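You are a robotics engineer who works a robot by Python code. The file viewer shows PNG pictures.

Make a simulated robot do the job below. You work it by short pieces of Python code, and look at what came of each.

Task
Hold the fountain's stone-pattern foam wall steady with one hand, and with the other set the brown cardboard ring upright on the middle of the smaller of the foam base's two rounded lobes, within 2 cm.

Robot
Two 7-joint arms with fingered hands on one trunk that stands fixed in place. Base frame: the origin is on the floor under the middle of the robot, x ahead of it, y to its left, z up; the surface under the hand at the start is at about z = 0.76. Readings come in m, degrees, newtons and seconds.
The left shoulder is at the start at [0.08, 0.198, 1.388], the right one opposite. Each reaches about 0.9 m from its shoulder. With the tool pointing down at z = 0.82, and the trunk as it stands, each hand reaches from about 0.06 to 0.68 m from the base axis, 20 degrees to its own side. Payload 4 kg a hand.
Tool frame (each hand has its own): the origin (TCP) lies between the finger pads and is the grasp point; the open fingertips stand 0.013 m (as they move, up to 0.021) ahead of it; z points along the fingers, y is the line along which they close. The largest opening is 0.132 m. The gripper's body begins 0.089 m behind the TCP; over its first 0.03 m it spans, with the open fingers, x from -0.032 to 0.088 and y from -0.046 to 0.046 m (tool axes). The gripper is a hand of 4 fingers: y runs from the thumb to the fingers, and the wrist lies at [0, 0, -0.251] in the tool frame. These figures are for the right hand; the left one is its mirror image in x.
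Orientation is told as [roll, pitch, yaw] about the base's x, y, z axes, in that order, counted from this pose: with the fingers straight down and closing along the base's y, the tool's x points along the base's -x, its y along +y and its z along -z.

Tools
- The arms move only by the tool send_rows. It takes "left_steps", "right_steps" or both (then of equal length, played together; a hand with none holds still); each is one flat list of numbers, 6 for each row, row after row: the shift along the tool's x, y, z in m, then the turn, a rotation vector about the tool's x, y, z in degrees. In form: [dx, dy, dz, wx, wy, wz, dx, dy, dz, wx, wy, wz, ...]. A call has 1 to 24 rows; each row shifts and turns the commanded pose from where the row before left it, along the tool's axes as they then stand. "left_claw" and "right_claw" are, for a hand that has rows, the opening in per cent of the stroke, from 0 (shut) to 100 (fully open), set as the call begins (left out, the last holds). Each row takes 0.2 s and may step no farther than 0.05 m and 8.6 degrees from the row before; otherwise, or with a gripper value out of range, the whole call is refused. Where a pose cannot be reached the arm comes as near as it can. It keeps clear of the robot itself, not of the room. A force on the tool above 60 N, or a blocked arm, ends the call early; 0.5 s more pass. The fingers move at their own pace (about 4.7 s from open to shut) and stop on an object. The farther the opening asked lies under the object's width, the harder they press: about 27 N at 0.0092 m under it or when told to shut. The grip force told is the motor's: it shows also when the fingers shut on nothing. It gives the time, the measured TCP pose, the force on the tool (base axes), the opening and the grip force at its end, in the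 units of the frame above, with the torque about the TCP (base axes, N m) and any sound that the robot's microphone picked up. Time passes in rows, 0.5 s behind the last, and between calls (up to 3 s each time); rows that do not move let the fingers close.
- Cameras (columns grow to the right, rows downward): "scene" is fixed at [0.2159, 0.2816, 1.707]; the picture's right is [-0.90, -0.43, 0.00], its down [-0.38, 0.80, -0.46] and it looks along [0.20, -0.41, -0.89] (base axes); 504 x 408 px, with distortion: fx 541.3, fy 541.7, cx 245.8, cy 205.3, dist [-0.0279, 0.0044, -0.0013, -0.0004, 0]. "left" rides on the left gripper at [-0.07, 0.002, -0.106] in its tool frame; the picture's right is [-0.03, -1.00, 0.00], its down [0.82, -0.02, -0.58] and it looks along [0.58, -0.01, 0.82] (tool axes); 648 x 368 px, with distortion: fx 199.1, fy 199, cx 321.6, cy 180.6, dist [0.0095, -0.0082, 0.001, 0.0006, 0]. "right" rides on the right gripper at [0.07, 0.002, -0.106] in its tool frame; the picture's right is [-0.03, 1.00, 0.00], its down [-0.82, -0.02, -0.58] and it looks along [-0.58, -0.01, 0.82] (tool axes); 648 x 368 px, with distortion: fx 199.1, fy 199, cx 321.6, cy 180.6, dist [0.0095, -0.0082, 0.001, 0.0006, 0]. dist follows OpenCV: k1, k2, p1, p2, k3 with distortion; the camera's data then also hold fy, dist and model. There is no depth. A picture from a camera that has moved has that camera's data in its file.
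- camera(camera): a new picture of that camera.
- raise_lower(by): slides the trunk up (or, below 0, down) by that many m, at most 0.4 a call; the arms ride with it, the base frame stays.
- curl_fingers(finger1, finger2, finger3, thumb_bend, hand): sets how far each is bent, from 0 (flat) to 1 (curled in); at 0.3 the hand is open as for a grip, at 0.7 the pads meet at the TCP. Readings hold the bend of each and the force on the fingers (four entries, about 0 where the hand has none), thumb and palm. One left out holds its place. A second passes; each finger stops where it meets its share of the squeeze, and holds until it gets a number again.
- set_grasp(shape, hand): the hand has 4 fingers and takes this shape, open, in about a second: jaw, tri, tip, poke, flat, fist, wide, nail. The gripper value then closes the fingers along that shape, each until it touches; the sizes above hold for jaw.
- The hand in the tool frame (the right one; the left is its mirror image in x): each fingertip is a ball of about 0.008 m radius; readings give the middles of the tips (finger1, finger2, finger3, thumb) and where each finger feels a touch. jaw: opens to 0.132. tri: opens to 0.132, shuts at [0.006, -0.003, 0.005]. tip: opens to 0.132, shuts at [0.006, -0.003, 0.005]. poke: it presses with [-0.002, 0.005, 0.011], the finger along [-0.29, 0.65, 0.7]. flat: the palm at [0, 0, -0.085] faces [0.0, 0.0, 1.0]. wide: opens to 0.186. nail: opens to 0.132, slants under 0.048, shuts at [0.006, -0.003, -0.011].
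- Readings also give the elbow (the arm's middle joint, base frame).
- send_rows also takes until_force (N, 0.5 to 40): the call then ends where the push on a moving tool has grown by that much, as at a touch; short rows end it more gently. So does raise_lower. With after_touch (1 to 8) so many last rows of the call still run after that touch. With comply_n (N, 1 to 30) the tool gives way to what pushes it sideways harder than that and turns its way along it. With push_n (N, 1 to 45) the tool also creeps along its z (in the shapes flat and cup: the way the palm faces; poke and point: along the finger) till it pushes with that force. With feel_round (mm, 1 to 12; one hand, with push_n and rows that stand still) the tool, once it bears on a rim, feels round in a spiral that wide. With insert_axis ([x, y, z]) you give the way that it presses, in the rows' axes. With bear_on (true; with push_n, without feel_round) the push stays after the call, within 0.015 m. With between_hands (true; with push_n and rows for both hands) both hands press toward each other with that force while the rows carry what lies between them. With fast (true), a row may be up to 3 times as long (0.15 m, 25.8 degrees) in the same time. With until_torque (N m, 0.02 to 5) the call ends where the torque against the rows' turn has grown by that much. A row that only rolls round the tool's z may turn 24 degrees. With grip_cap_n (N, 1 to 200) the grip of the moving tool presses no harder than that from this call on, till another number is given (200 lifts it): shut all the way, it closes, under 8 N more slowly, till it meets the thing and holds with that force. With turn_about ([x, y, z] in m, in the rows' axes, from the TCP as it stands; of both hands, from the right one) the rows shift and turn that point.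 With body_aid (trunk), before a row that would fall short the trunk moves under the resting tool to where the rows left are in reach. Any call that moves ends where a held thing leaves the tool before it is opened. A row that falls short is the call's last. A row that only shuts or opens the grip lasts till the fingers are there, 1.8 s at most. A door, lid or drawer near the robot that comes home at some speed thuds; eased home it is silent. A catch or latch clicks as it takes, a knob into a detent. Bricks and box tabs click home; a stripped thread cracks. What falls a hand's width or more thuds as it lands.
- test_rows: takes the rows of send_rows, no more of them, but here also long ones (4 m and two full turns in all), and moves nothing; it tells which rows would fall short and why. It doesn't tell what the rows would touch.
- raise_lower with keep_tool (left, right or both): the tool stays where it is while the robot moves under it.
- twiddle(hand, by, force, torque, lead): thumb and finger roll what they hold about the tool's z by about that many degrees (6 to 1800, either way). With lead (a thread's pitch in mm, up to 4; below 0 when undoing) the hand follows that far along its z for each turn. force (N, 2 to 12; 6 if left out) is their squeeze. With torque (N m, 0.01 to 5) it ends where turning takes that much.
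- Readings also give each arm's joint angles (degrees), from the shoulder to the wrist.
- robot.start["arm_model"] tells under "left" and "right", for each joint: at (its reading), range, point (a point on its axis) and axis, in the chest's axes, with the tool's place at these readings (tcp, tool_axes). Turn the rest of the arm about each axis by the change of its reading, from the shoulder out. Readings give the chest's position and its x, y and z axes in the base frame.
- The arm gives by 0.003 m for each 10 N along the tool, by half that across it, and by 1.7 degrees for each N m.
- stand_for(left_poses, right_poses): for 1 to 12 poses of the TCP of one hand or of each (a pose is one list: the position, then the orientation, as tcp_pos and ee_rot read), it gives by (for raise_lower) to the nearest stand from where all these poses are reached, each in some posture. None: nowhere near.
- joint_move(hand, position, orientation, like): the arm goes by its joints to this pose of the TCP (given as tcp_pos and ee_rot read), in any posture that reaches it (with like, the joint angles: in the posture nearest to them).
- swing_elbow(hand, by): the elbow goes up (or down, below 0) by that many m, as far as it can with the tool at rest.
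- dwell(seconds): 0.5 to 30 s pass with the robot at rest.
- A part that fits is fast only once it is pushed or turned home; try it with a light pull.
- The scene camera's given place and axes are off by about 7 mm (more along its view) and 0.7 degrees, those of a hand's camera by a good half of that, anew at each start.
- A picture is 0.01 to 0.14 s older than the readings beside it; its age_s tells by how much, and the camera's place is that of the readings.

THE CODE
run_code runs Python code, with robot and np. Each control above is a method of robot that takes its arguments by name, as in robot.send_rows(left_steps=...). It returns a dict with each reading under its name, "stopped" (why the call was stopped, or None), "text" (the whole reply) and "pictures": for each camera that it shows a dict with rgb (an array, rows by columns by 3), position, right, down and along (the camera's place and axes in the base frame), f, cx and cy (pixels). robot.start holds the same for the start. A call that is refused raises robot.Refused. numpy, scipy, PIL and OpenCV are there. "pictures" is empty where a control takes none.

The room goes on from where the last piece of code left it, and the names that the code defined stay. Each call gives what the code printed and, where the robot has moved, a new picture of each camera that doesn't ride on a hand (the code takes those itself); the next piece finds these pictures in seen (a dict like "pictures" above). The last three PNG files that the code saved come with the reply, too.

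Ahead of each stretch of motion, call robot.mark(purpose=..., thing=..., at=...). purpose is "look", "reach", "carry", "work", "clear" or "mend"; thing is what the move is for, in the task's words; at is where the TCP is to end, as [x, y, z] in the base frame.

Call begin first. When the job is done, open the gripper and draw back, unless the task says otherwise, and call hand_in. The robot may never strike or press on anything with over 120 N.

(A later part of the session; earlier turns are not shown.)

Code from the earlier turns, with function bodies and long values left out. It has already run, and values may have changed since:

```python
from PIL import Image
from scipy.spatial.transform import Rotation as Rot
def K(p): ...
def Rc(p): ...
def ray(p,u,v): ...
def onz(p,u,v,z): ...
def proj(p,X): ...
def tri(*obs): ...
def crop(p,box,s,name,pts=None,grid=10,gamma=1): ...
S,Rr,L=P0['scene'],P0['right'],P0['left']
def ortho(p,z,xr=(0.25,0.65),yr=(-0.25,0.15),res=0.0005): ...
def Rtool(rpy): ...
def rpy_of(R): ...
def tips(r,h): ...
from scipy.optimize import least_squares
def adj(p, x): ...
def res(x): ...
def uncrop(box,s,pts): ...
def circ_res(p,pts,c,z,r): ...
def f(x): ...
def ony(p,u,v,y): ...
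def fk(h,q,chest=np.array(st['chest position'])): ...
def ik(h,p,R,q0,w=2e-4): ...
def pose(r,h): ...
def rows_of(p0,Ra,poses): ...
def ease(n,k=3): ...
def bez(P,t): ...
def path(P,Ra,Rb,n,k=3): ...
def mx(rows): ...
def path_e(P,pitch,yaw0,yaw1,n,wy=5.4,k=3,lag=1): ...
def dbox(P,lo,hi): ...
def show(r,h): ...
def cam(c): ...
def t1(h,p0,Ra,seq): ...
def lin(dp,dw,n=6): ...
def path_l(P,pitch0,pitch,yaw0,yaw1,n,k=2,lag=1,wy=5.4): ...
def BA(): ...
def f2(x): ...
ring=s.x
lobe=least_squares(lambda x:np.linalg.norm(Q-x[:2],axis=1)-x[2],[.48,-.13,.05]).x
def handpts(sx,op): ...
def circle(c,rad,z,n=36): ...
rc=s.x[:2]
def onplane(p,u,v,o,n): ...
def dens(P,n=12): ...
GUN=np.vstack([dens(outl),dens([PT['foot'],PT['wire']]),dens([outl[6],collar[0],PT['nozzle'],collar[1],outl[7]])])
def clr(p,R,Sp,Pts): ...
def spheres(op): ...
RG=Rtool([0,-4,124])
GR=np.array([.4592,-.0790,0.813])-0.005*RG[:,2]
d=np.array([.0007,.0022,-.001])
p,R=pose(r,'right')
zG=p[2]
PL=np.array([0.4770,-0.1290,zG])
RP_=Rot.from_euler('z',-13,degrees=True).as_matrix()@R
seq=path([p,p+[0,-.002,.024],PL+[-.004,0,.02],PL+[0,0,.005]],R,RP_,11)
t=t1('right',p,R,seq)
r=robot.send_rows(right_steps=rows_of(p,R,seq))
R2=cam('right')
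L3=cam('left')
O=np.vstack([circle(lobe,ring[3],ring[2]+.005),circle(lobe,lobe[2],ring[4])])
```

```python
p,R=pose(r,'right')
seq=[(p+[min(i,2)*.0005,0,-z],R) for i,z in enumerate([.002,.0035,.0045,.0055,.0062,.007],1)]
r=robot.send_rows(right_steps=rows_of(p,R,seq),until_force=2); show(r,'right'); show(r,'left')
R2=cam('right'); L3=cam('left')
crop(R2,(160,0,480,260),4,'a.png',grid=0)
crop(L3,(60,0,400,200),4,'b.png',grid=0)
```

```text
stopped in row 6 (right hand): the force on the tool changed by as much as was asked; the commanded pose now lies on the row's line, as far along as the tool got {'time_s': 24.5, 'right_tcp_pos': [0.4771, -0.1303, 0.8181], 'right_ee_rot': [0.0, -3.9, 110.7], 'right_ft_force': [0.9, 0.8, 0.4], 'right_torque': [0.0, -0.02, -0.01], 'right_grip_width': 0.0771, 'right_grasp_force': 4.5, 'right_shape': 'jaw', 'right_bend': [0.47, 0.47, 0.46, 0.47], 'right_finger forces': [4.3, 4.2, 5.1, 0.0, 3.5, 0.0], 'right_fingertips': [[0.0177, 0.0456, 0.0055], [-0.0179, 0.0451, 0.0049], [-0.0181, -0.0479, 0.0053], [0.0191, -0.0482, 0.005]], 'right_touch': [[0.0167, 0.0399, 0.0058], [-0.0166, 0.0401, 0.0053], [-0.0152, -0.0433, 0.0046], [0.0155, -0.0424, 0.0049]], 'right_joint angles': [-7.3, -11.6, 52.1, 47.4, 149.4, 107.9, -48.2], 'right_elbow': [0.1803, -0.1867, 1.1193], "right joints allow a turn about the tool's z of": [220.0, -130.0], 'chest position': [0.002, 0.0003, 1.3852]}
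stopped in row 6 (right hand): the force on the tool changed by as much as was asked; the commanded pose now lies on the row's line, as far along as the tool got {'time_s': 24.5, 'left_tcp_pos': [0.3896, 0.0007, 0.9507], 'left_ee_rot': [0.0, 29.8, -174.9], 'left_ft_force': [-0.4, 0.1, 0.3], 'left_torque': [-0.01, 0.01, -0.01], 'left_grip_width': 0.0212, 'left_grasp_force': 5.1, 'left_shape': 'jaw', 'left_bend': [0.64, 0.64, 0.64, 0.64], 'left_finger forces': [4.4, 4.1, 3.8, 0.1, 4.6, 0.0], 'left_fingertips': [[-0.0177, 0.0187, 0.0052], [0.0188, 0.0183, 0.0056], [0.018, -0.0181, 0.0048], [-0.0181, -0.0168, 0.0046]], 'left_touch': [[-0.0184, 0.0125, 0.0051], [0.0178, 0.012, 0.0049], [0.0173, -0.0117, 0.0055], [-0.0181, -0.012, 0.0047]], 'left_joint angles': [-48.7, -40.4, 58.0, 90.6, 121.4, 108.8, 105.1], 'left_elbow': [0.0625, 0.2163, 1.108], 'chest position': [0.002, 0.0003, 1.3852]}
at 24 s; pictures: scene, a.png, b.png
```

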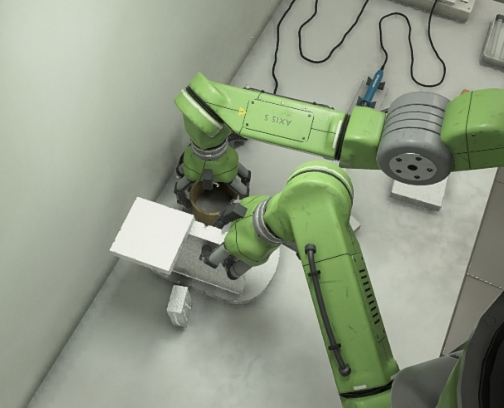

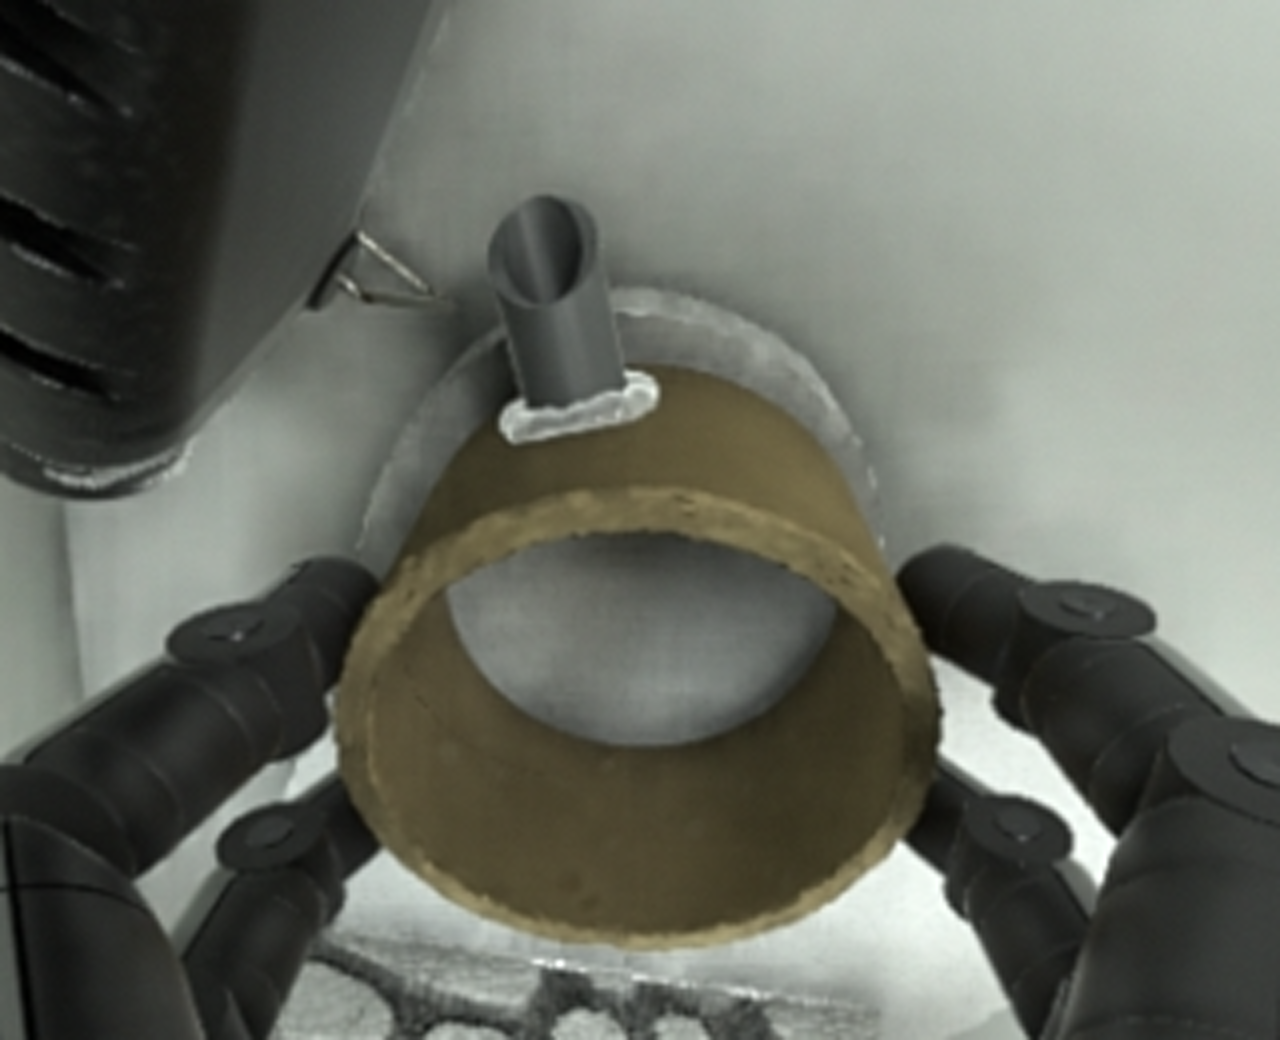

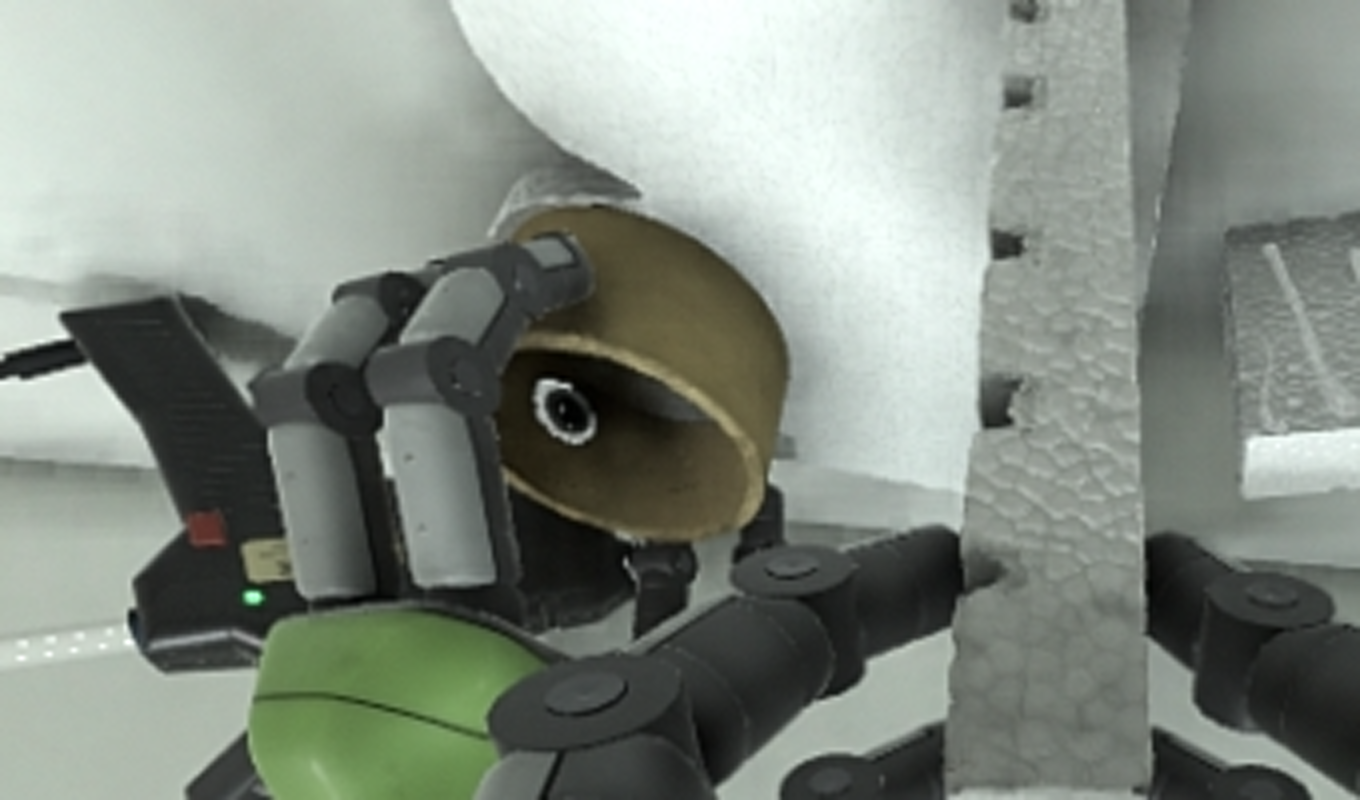

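```python
END=np.array([0.42,-0.19,0.95])
robot.mark(purpose='clear',thing='brown cardboard ring',at=[float(v) for v in END])
p,R=pose(r,'right'); seq=path([p,p+[0,0,.075],p+[-.005,-.005,.10],END],R,R,11)
t=t1('right',p,R,seq); print(t,[round(clr(a,b,spheres(.095),GUN).min(),3) for a,b in seq]); assert t.startswith('every')
r=robot.send_rows(right_steps=[0.]*6,right_claw=72); show(r,'right')
assert r['right_grip_width']>0.089 and max(r['right_finger forces'])<0.6
r=robot.send_rows(right_steps=rows_of(p,R,seq)); show(r,'right'); show(r,'left')
R2=cam('right'); L3=cam('left'); S2=cam('scene')
crop(R2,(160,40,480,300),4,'a.png',grid=0)
crop(L3,(60,0,400,200),4,'b.png',grid=0)
crop(S2,(165,160,265,245),12,'c.png',grid=0)
```

```text
every row is in reach [np.float64(0.01), np.float64(0.013), np.float64(0.019), np.float64(0.029), np.float64(0.04), np.float64(0.049), np.float64(0.056), np.float64(0.061), np.float64(0.066), np.float64(0.069), np.float64(0.071)]
None {'time_s': 26.0, 'right_tcp_pos': [0.4778, -0.13, 0.8171], 'right_ee_rot': [0.1, -3.9, 110.7], 'right_ft_force': [0.4, -0.1, 0.4], 'right_mean force': [-0.06, -0.11, 0.21], 'right_torque': [-0.03, -0.02, -0.02], 'right_grip_width': 0.0904, 'right_grasp_force': 0.0, 'right_shape': 'jaw', 'right_bend': [0.41, 0.41, 0.41, 0.43], 'right_finger forces': [0.0, 0.0, 0.0, 0.0, 0.1, 0.0], 'right_fingertips': [[0.0179, 0.055, 0.0045], [-0.0182, 0.0547, 0.0046], [-0.017, -0.055, 0.0043], [0.0192, -0.0566, 0.0052]], 'right_joint angles': [-7.4, -11.5, 52.0, 47.4, 149.4, 107.9, -48.1], 'right_elbow': [0.1803, -0.1867, 1.1193], "right joints allow a turn about the tool's z of": [220.0, -130.0], 'chest position': [0.002, 0.0002, 1.3852]}
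None {'time_s': 28.7, 'right_tcp_pos': [0.4195, -0.19, 0.9498], 'right_ee_rot': [0.0, -4.0, 110.7], 'right_ft_force': [-0.4, -0.6, -0.5], 'right_torque': [0.02, -0.01, 0.0], 'right_grip_width': 0.0905, 'right_grasp_force': 0.0, 'right_shape': 'jaw', 'right_bend': [0.41, 0.41, 0.41, 0.43], 'right_finger forces': [0.0, 0.1, 0.0, 0.0, 0.0, 0.1], 'right_fingertips': [[0.0179, 0.055, 0.0045], [-0.0182, 0.0547, 0.0046], [-0.017, -0.055, 0.0043], [0.0192, -0.0566, 0.0052]], 'right_joint angles': [1.5, -37.2, 81.6, 60.6, 133.3, 135.4, -71.8], 'right_elbow': [0.1232, -0.1994, 1.1587], "right joints allow a turn about the tool's z of": [260.0, -100.0], 'chest position': [0.0015, -0.0, 1.3852]}
None {'time_s': 28.7, 'left_tcp_pos': [0.3895, 0.0005, 0.9507], 'left_ee_rot': [0.0, 29.8, -174.9], 'left_ft_force': [0.2, 0.7, 0.5], 'left_torque': [0.04, 0.02, 0.0], 'left_grip_width': 0.0212, 'left_grasp_force': 4.9, 'left_shape': 'jaw', 'left_bend': [0.64, 0.64, 0.64, 0.64], 'left_finger forces': [4.4, 4.1, 3.9, 0.0, 4.6, 0.0], 'left_fingertips': [[-0.0177, 0.0187, 0.0052], [0.0188, 0.0183, 0.0056], [0.018, -0.0181, 0.0048], [-0.0181, -0.0168, 0.0046]], 'left_touch': [[-0.0185, 0.013, 0.0056], [0.0182, 0.0122, 0.0054], [0.018, -0.0113, 0.0045], [-0.0182, -0.0126, 0.0049]], 'left_joint angles': [-48.6, -40.3, 58.0, 90.5, 121.4, 108.8, 105.1], 'left_elbow': [0.064, 0.2167, 1.1092], 'chest position': [0.0015, -0.0, 1.3852]}
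at 29 s; pictures: scene, a.png, b.png, c.png
```

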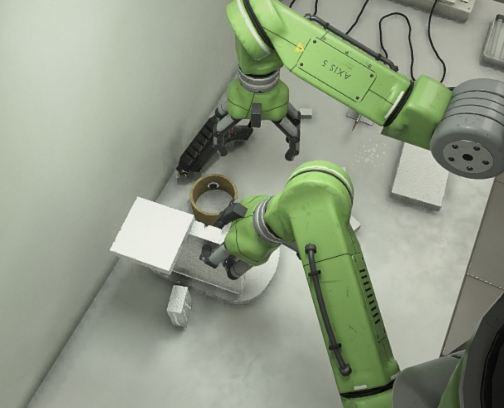

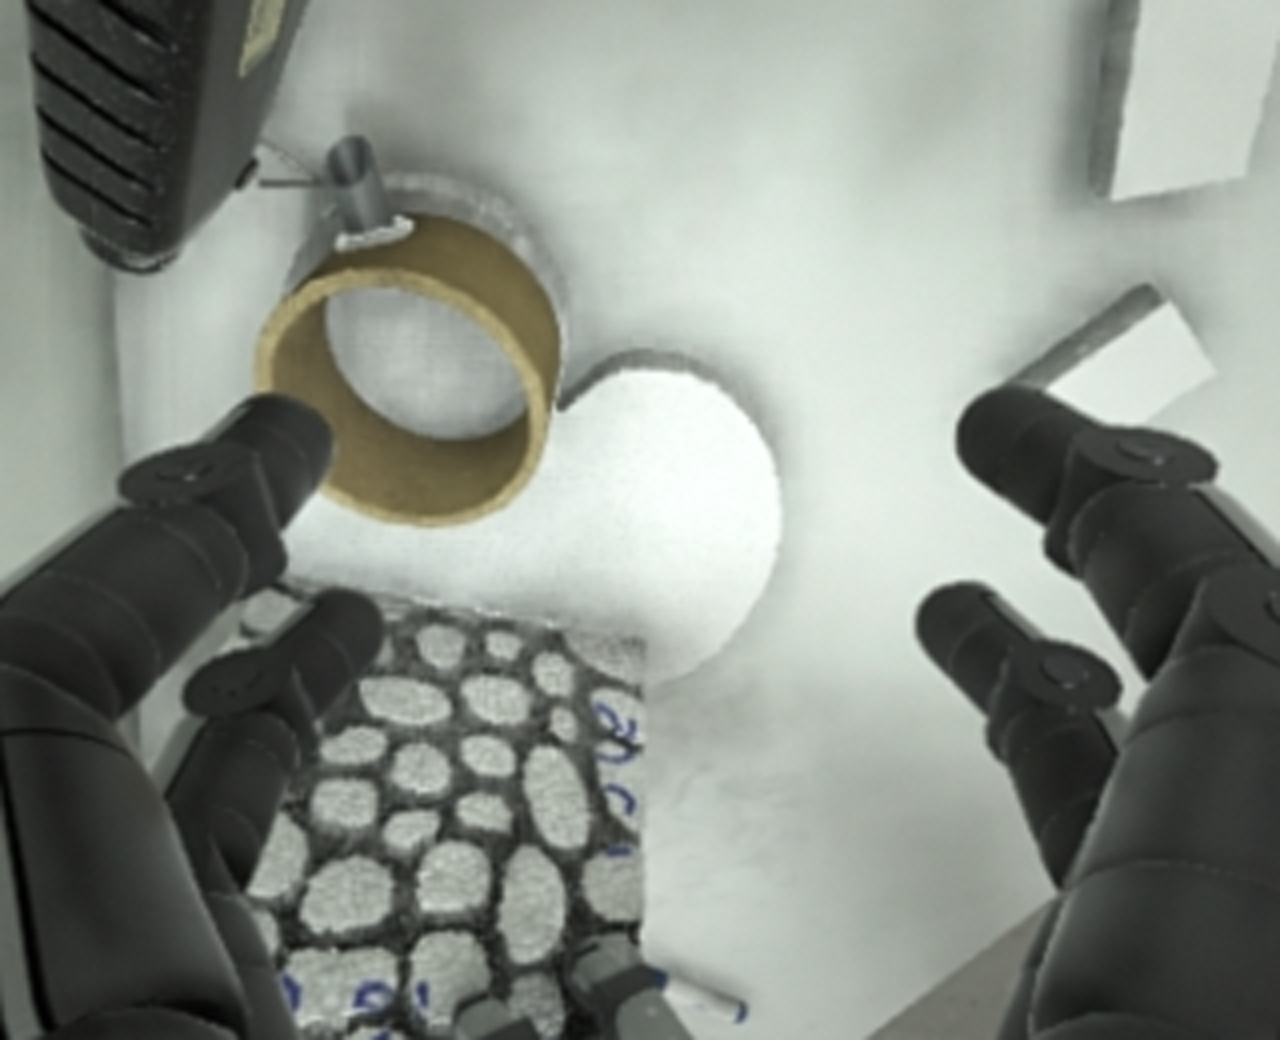

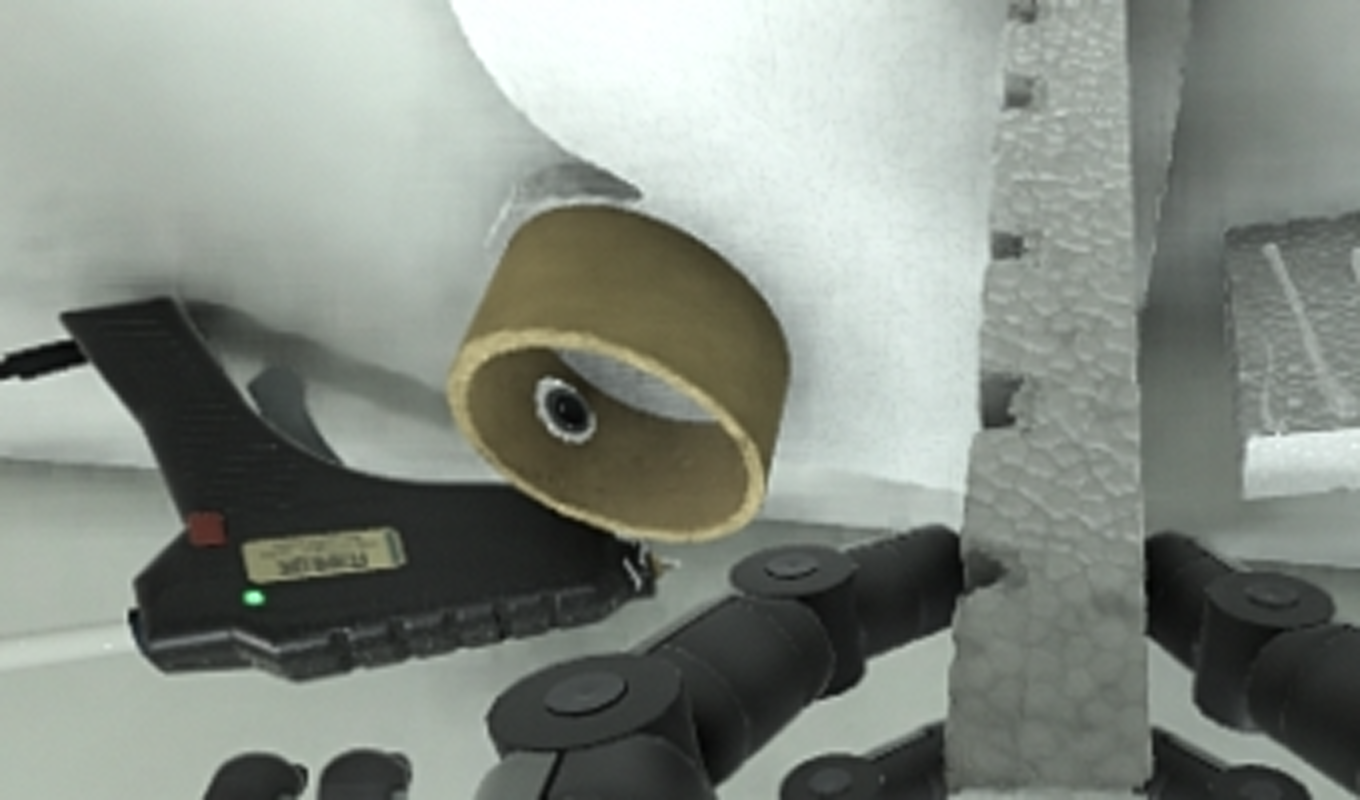

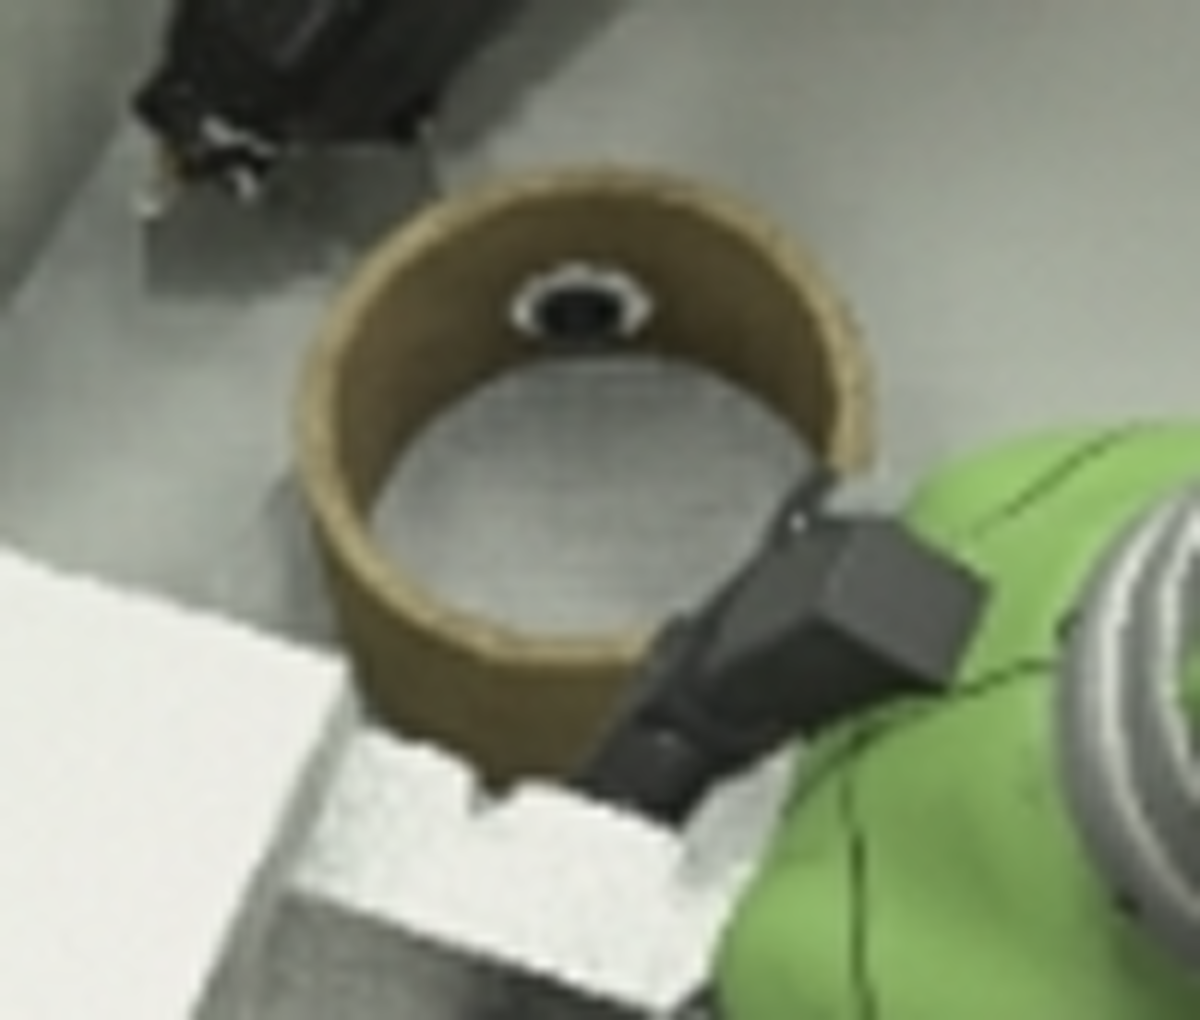

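```python
rim3=uncrop((165,160),12,[(315,420),(345,325),(420,235),(520,190),(620,180),(730,215),(810,295),(853,410),(330,510),(400,595),(500,645),(600,652)])
Q=np.array([onz(S2,u,v,ring[2])[:2] for u,v in rim3]); s=least_squares(lambda x:np.linalg.norm(Q-x[:2],axis=1)-x[2],[.47,-.13,.04]); off=np.linalg.norm(s.x[:2]-lobe[:2]); print(s.x,np.std(s.fun),'offset',off)
assert off<0.009
p,R=pose(r,'left'); ENDL=p-0.115*R[:,2]+[0.005,0.0,0.005]
seq=path([p,ENDL],R,R,8)
t=t1('left',p,R,seq); print(t); assert t.startswith('every')
robot.mark(purpose='clear',thing='stone-pattern foam wall',at=[float(v) for v in ENDL])
r=robot.send_rows(left_steps=[0.]*6,left_claw=55); show(r,'left')
assert r['left_grip_width']>0.045
r=robot.send_rows(left_steps=rows_of(p,R,seq)); show(r,'left')
R2=cam('right'); L3=cam('left'); S2=cam('scene')
crop(L3,(0,0,648,368),2,'a.png',grid=0)
Image.fromarray(np.hstack([S['rgb'],S2['rgb']])).resize((2016,816),Image.BICUBIC).save('b.png')
crop(R2,(0,0,648,368),2,'c.png',grid=0)
```

```text
[ 0.4763 -0.1285  0.0414] 0.00042162622827340255 offset 0.0032791608485104266
every row is in reach
None {'time_s': 30.2, 'left_tcp_pos': [0.3895, 0.0005, 0.9508], 'left_ee_rot': [0.0, 29.8, -174.9], 'left_ft_force': [-0.3, 0.6, 1.0], 'left_mean force': [0.29, 0.22, 0.1], 'left_torque': [-0.02, 0.0, -0.02], 'left_grip_width': 0.072, 'left_grasp_force': 0.0, 'left_shape': 'jaw', 'left_bend': [0.48, 0.48, 0.48, 0.48], 'left_finger forces': [0.0, 0.1, 0.1, 0.0, 0.0, 0.1], 'left_fingertips': [[-0.0175, 0.0436, 0.0051], [0.0181, 0.0439, 0.0052], [0.0182, -0.0443, 0.0046], [-0.0177, -0.0437, 0.0049]], 'left_joint angles': [-48.6, -40.4, 58.0, 90.5, 121.4, 108.7, 105.1], 'left_elbow': [0.0631, 0.2156, 1.1075], "left joints allow a turn about the tool's z of": [290.0, -70.0], 'chest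 position': [0.0015, -0.0, 1.3852]}
None {'time_s': 32.3, 'left_tcp_pos': [0.3368, -0.0052, 1.0563], 'left_ee_rot': [0.0, 29.9, -174.9], 'left_ft_force': [-0.2, 0.6, 0.1], 'left_torque': [-0.02, 0.05, -0.02], 'left_grip_width': 0.0725, 'left_grasp_force': 0.1, 'left_shape': 'jaw', 'left_bend': [0.48, 0.48, 0.48, 0.48], 'left_finger forces': [0.1, 0.0, 0.0, 0.0, 0.0, 0.1], 'left_fingertips': [[-0.0175, 0.0436, 0.0051], [0.0181, 0.0439, 0.0052], [0.0182, -0.0443, 0.0046], [-0.0177, -0.0437, 0.0049]], 'left_joint angles': [-58.4, -51.7, 76.8, 96.7, 103.1, 133.5, 92.8], 'left_elbow': [0.0659, 0.2227, 1.1462], "left joints allow a turn about the tool's z of": [270.0, -110.0], 'chest position': [0.0023, -0.0013, 1.3852]}
at 32 s; pictures: scene, a.png, c.png
```

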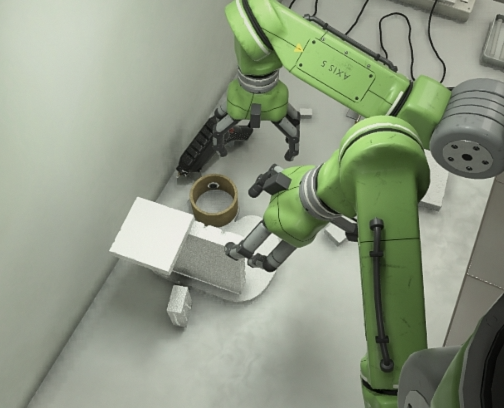

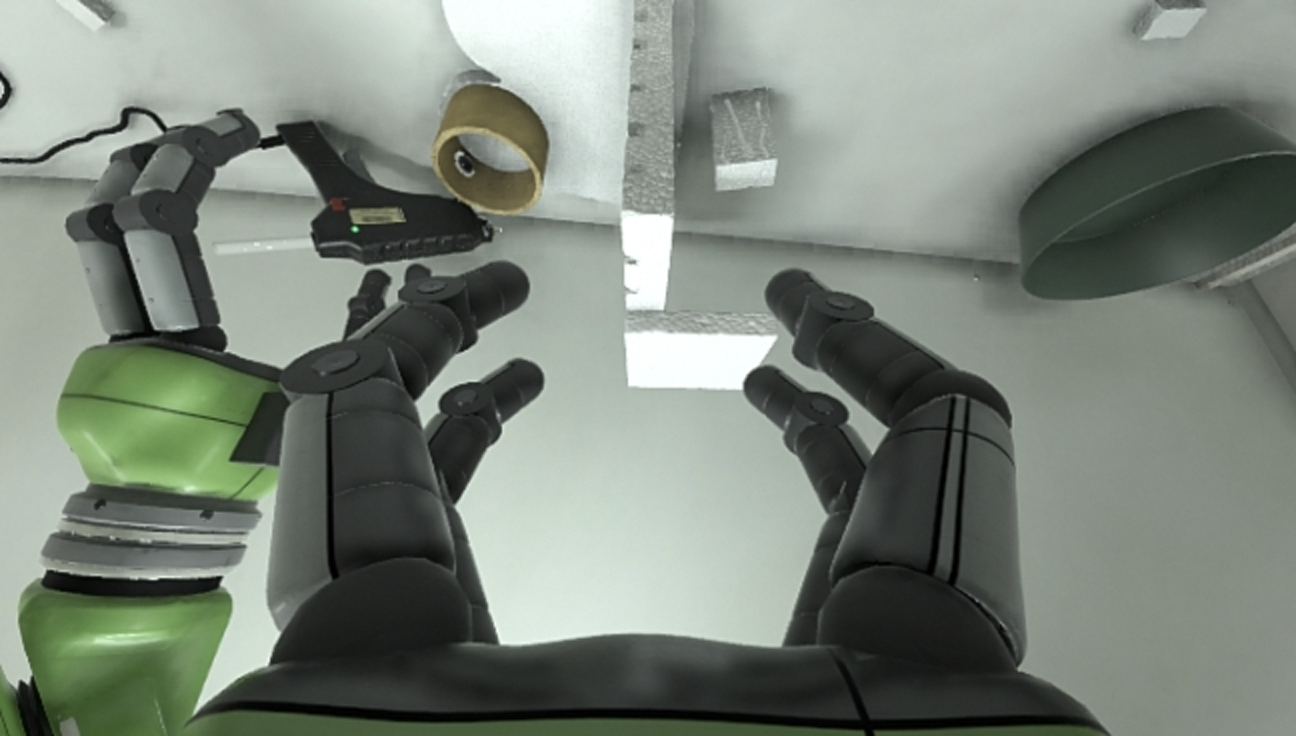

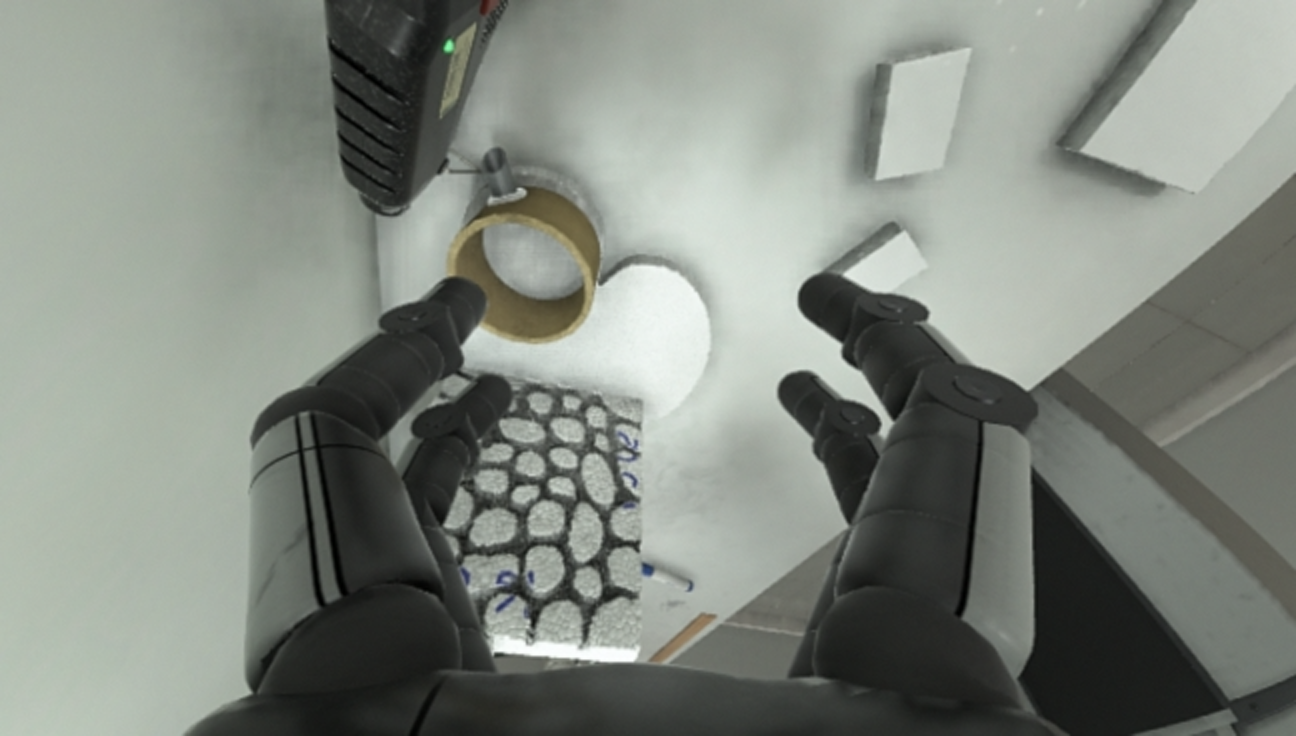

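Request:
hand_in()

```text
Handed in.
```

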